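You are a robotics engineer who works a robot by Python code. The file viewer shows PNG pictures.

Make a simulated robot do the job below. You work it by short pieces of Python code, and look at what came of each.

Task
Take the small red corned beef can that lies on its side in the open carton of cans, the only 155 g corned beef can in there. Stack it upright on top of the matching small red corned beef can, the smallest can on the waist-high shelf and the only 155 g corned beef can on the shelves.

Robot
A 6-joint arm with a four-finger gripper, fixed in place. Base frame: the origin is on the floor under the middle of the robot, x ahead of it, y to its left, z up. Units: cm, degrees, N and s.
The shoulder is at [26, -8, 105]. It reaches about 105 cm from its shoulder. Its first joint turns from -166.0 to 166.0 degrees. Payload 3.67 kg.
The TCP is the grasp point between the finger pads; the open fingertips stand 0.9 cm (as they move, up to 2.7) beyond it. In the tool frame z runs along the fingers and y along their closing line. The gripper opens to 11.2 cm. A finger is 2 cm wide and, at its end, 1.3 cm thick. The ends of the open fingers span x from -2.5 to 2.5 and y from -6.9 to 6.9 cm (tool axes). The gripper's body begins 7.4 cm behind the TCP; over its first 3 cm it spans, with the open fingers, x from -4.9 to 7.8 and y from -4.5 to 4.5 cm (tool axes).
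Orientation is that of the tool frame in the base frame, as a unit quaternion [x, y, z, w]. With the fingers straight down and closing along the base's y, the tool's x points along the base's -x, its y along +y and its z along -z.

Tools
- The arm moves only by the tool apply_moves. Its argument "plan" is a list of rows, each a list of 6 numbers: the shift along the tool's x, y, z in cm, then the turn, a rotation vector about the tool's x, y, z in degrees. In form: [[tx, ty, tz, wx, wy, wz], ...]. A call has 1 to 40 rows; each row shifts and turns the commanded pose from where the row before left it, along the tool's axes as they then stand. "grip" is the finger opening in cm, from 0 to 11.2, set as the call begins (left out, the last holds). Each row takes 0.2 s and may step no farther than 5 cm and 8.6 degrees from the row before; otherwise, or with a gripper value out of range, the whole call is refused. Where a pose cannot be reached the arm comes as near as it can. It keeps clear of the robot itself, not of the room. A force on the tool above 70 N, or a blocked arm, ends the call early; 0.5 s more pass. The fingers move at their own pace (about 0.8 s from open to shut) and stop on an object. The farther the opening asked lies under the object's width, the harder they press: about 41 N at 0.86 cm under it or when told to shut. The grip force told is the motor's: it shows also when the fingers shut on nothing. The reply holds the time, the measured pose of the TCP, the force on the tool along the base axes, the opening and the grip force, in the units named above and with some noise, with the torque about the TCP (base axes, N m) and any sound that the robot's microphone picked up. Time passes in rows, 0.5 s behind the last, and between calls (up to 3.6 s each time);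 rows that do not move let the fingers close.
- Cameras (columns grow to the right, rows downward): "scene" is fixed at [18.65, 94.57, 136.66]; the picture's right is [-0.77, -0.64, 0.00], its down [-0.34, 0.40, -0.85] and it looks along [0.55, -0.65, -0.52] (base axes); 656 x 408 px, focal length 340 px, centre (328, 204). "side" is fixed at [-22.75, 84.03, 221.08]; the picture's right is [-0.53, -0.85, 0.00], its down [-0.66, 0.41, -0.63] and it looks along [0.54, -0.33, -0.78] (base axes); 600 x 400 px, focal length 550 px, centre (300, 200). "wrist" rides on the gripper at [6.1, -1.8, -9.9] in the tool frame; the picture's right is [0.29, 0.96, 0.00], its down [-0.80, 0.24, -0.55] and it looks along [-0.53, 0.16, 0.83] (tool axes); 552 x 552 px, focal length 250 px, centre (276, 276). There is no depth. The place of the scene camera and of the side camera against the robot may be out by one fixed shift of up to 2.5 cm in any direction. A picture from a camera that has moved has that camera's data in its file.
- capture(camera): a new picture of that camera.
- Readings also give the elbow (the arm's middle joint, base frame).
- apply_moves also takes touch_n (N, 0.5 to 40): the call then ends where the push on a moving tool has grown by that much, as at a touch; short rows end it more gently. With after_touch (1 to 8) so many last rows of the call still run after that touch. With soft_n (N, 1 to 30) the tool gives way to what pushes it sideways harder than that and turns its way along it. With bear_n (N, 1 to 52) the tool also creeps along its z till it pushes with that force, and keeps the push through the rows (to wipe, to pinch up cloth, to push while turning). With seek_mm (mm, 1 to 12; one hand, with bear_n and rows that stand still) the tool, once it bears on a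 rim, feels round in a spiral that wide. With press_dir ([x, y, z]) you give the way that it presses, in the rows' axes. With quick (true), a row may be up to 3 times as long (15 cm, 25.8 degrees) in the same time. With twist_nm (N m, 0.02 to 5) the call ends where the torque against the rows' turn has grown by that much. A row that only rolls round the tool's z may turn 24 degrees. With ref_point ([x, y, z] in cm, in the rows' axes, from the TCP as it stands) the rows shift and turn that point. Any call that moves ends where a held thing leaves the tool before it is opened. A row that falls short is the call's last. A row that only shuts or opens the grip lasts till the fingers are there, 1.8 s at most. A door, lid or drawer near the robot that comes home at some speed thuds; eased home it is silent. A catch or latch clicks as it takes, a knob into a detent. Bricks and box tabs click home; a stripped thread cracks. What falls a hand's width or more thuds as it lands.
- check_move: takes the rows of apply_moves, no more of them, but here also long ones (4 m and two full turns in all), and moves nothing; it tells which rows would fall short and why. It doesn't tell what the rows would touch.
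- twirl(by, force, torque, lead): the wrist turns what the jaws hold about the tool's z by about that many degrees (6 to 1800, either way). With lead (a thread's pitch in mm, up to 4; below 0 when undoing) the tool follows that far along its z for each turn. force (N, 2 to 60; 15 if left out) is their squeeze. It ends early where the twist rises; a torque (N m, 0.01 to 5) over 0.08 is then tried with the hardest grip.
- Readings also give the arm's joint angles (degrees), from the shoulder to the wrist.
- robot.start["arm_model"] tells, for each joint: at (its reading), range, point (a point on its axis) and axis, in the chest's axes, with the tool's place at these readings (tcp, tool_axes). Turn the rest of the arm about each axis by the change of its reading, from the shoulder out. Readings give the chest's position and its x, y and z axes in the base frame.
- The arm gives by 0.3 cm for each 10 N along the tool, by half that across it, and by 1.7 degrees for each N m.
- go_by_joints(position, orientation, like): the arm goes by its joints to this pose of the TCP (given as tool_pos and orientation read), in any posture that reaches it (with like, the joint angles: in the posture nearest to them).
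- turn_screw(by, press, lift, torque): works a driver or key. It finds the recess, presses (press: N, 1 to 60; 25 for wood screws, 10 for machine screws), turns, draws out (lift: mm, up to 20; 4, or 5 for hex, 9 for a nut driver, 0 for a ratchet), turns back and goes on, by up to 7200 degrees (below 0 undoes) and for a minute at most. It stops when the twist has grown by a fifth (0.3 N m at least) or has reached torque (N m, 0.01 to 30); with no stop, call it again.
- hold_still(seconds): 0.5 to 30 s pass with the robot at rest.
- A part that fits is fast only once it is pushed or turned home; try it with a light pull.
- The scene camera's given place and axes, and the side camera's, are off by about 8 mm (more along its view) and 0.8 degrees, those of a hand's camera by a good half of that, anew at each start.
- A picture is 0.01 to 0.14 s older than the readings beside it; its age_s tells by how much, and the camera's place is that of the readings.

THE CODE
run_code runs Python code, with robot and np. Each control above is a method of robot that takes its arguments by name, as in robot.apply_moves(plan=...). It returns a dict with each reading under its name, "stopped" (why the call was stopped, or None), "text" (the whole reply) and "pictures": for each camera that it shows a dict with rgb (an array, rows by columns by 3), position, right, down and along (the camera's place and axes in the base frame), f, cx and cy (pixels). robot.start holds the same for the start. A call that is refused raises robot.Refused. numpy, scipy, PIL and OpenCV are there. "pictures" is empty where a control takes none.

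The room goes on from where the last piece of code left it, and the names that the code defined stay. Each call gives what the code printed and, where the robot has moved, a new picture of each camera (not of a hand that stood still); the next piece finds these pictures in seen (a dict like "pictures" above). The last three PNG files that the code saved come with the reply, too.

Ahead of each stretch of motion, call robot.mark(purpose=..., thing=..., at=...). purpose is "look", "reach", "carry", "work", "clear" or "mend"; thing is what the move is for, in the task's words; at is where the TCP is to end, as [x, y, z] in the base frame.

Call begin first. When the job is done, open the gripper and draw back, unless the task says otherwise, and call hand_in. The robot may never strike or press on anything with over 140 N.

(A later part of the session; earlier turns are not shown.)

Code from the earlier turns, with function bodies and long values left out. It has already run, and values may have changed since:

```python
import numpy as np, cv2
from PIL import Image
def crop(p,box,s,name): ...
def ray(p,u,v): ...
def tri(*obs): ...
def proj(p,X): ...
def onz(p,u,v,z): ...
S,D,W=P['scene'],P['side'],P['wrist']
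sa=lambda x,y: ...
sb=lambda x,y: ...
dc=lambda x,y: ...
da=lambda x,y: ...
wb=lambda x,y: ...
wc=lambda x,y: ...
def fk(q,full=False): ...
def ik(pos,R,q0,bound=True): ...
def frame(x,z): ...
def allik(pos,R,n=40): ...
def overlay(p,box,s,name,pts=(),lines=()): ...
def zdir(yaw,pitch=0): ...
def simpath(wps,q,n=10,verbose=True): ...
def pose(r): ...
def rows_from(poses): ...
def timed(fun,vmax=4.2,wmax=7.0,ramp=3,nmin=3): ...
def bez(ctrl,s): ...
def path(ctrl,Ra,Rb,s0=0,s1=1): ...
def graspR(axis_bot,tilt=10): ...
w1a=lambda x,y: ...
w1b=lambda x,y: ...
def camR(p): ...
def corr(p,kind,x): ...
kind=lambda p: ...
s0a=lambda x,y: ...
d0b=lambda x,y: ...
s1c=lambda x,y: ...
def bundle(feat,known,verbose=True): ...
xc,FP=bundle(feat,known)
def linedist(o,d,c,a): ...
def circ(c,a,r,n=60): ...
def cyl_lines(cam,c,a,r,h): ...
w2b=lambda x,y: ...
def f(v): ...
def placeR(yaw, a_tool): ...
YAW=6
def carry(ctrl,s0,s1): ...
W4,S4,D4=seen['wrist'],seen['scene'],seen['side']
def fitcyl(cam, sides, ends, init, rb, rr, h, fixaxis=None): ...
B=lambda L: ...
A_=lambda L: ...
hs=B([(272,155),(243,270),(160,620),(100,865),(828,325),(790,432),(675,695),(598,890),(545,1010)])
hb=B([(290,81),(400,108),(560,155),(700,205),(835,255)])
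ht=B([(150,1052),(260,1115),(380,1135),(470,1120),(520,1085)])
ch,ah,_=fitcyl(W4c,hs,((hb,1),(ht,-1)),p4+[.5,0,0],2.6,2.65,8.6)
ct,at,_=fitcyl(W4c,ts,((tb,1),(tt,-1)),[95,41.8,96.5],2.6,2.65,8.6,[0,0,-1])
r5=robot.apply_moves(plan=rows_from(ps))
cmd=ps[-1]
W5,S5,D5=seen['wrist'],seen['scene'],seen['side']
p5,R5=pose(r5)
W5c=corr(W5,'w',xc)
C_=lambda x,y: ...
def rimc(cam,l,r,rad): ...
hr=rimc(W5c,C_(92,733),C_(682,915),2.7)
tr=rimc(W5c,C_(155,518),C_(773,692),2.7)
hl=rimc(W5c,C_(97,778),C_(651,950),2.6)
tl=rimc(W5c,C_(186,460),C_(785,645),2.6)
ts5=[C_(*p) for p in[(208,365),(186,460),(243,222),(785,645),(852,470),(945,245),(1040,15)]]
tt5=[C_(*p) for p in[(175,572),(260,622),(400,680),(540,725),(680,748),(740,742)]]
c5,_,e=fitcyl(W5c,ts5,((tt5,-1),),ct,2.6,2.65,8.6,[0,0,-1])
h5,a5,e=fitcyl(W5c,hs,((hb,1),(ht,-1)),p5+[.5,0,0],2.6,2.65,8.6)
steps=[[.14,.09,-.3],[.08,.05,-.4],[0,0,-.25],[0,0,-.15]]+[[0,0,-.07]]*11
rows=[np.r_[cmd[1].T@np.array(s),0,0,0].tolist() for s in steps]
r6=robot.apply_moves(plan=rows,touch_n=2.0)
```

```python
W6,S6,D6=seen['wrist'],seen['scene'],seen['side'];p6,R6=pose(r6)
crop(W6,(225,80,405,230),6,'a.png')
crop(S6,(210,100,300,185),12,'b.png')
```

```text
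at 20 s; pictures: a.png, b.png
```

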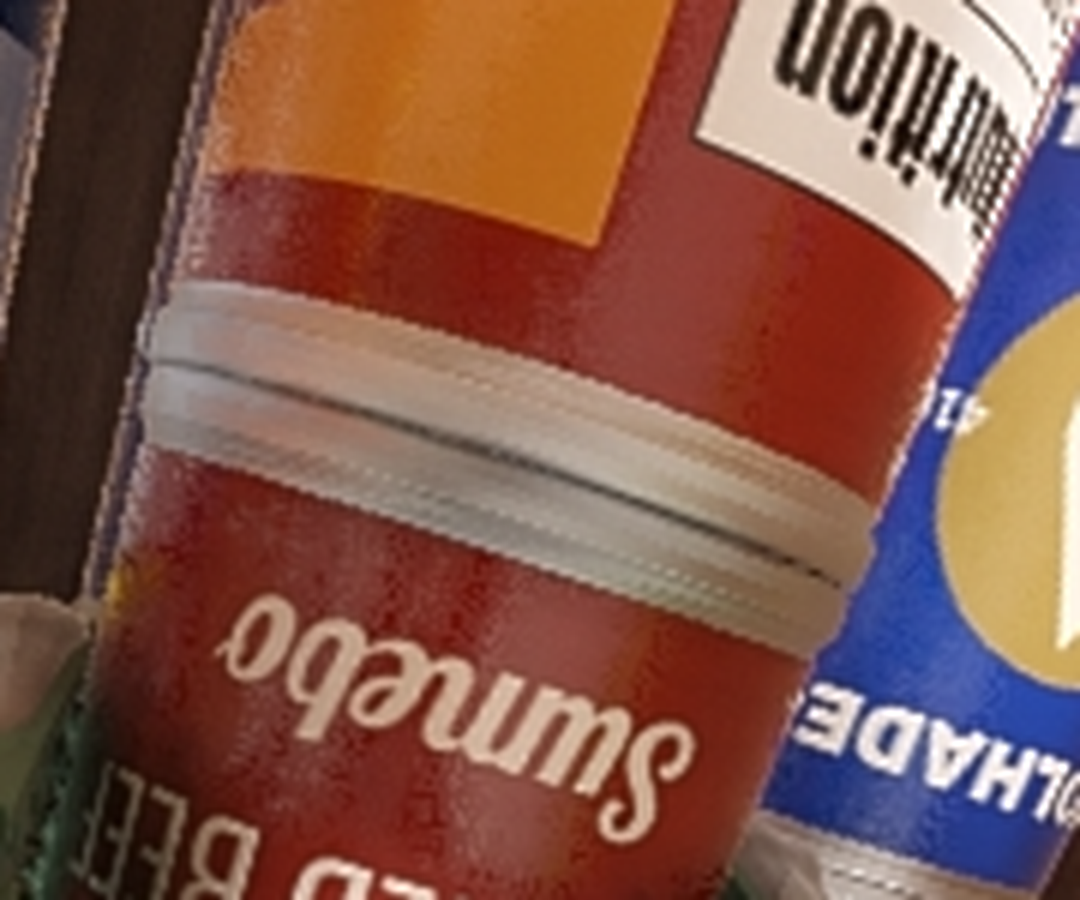

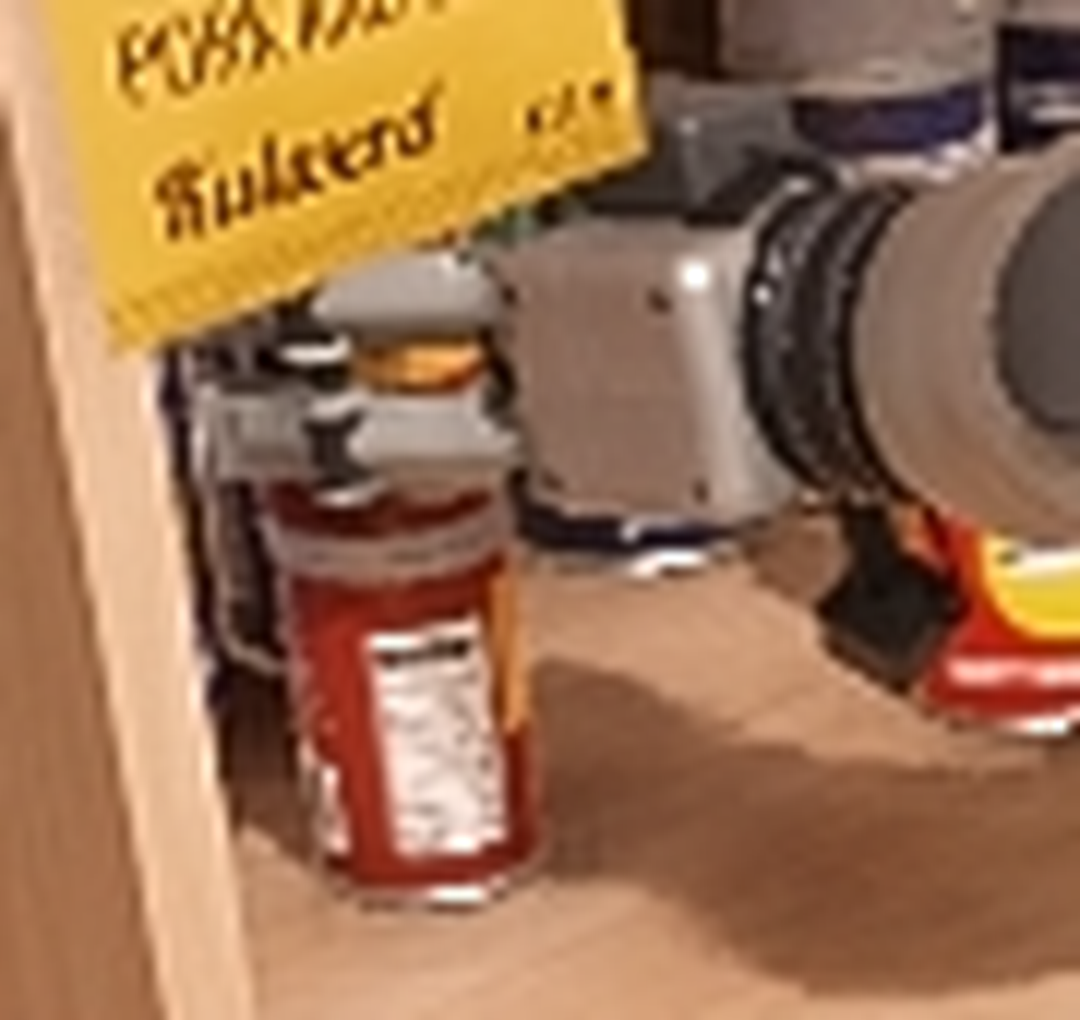

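```python
E=p6-29*zdir(YAW)+[0,0,1.0]
robot.mark(purpose="clear",thing="small red corned beef can stacked on the matching can",at=E.tolist())
r7=robot.apply_moves(plan=[[0]*6],grip=8.6)
print(r7['text'])
if r7['gripper_width']>8.0 and r7['stopped'] is None:
    ps=timed(path([p6,p6-12*zdir(YAW),E],cmd[1],cmd[1]),vmax=3.2,ramp=3)
    r8=robot.apply_moves(plan=rows_from(ps));print(r8['text'])
```

```text
t: 21.2
tool_pos: [94.34, 41.84, 105.07]
orientation: [-0.041, 0.763, 0.034, 0.644]
force: [0.5, 0.1, -0.8]
mean force: [-0.29, 0.21, 0.03]
ft_torque: [0.0, 0.0, 0.02]
gripper_width: 8.65
gripper_force: 0.1
joint angles: [-42.5, 46.1, 0.0, 92.8, -129.8, 49.6, 149.2]
elbow: [50.48, 14.33, 131.56]
joints allow a turn about the tool's z of: [20.0, -320.0]
chest position: [26.19, 0.04, 105.0]
chest axes: [[1.0, 0.0, -0.0016], [0.0, 1.0, -0.0009], [0.0016, 0.0009, 1.0]]
t: 24.2
tool_pos: [65.4, 38.81, 106.27]
orientation: [-0.041, 0.763, 0.034, 0.644]
force: [-0.5, -1.0, -0.3]
ft_torque: [0.02, -0.02, 0.0]
gripper_width: 8.65
gripper_force: 0.1
joint angles: [-66.6, 27.0, 0.0, 130.1, -114.0, 69.9, 158.8]
elbow: [35.04, 12.67, 140.62]
joints allow a turn about the tool's z of: [10.0, -330.0]
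chest position: [26.15, 0.03, 105.01]
chest axes: [[1.0, 0.0, -0.0013], [0.0, 1.0, -0.0008], [0.0013, 0.0008, 1.0]]
at 24 s; pictures: scene, wrist, side
```

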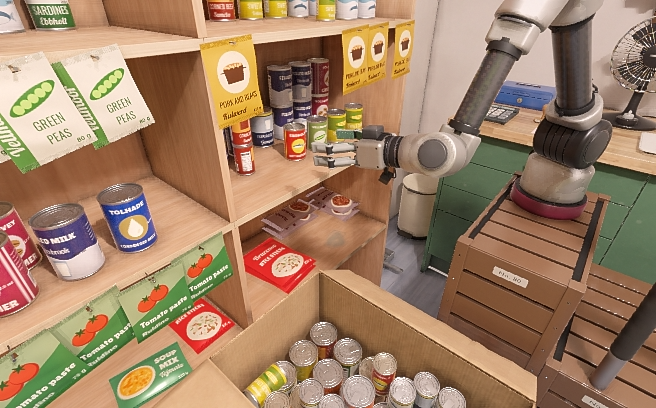

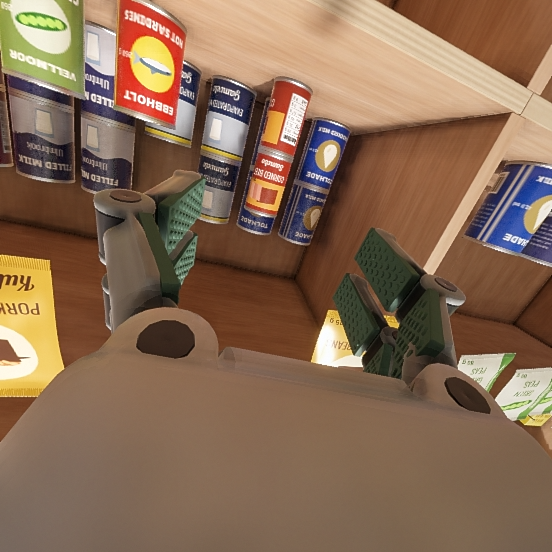

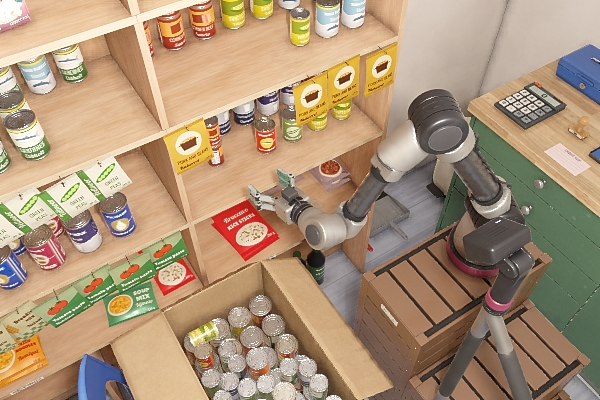

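```python
W8,S8,D8=seen['wrist'],seen['scene'],seen['side']
Image.fromarray(W8['rgb']).crop((200,60,370,250)).resize((1020,1140),Image.LANCZOS).rotate(180).save('a.png')
def pair(a,b,box,s,name):
    im=np.concatenate([np.array(Image.fromarray(p['rgb']).crop(box).resize(((box[2]-box[0])*s,(box[3]-box[1])*s),Image.LANCZOS)) for p in(a,b)],0);Image.fromarray(im).save(name)
pair(S,S8,(190,20,420,190),4,'b.png')
pair(D,D8,(160,280,360,400),5,'c.png')
```

```text
at 24 s; pictures: a.png, b.png, c.png
```

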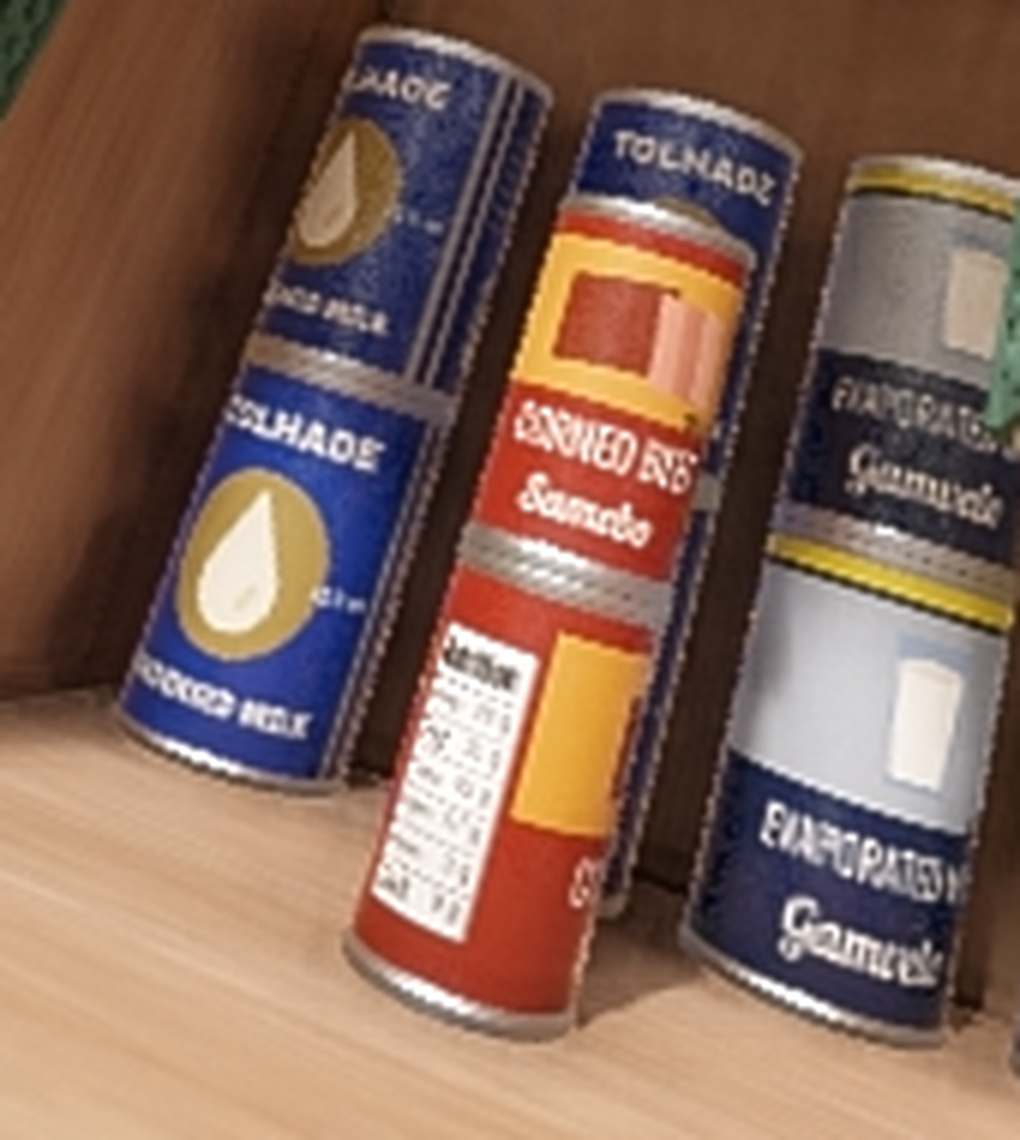

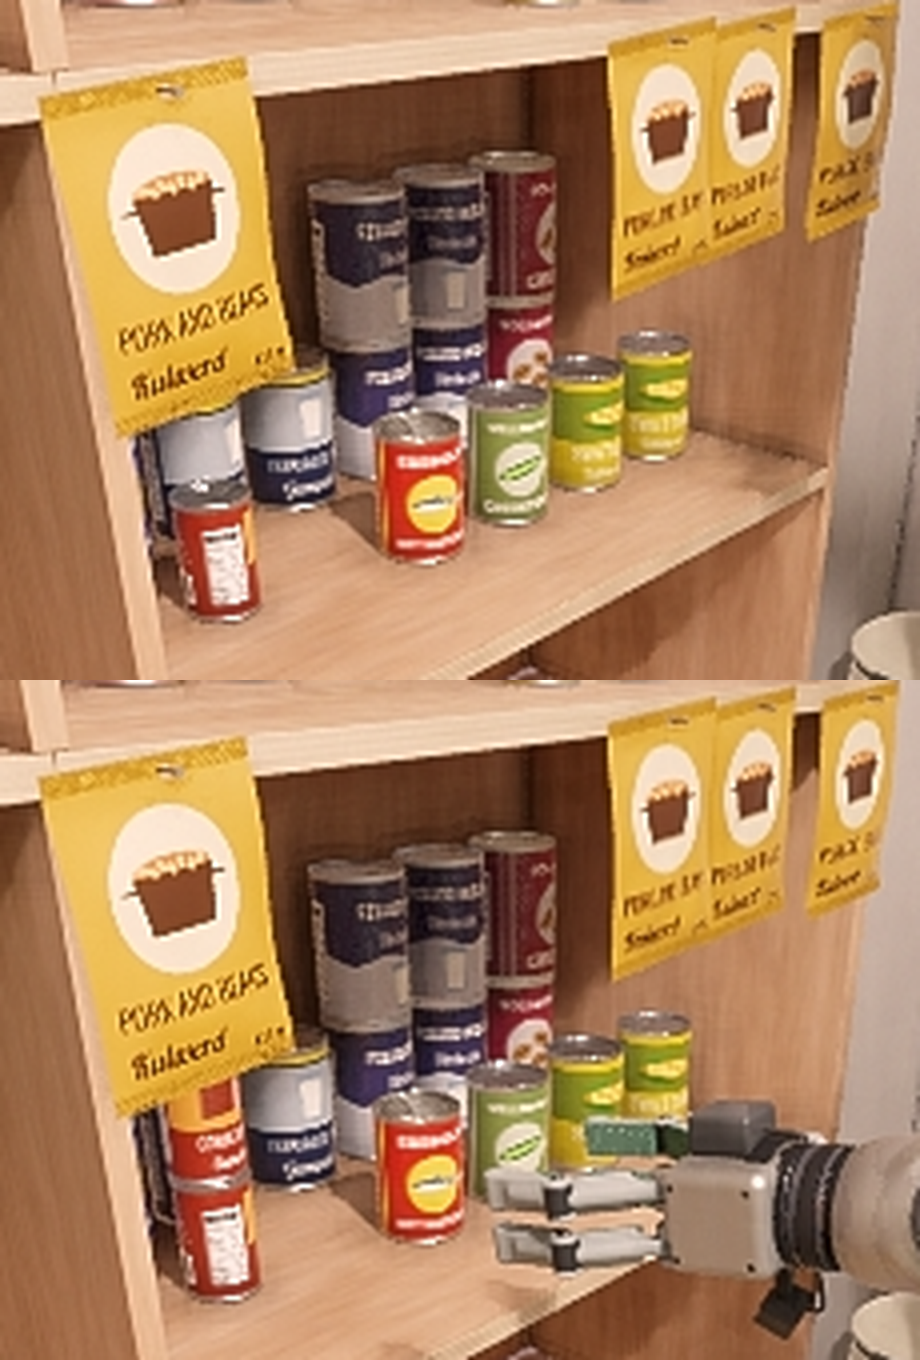

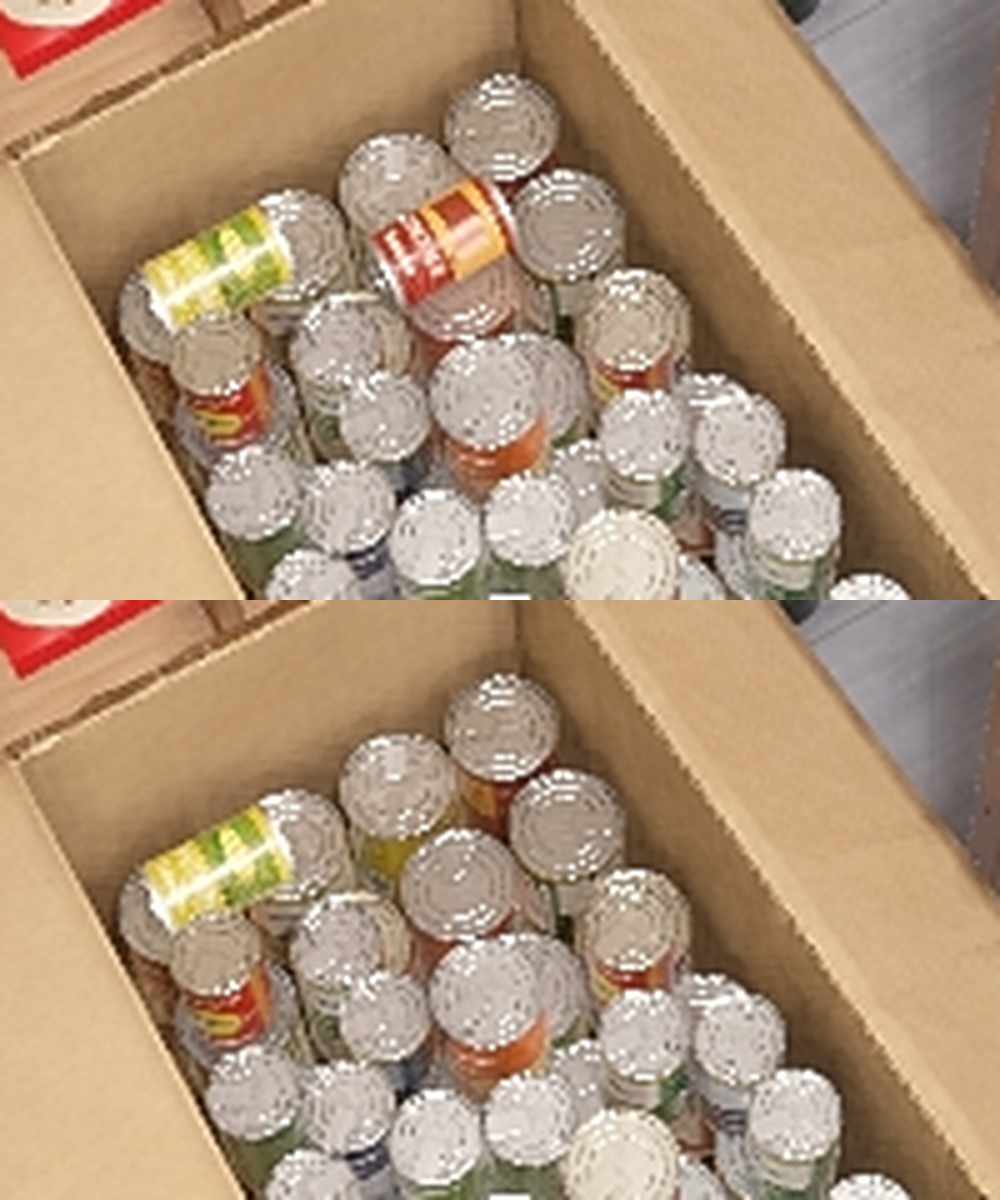

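Request:
hand_in()

```text
Handed in.
```

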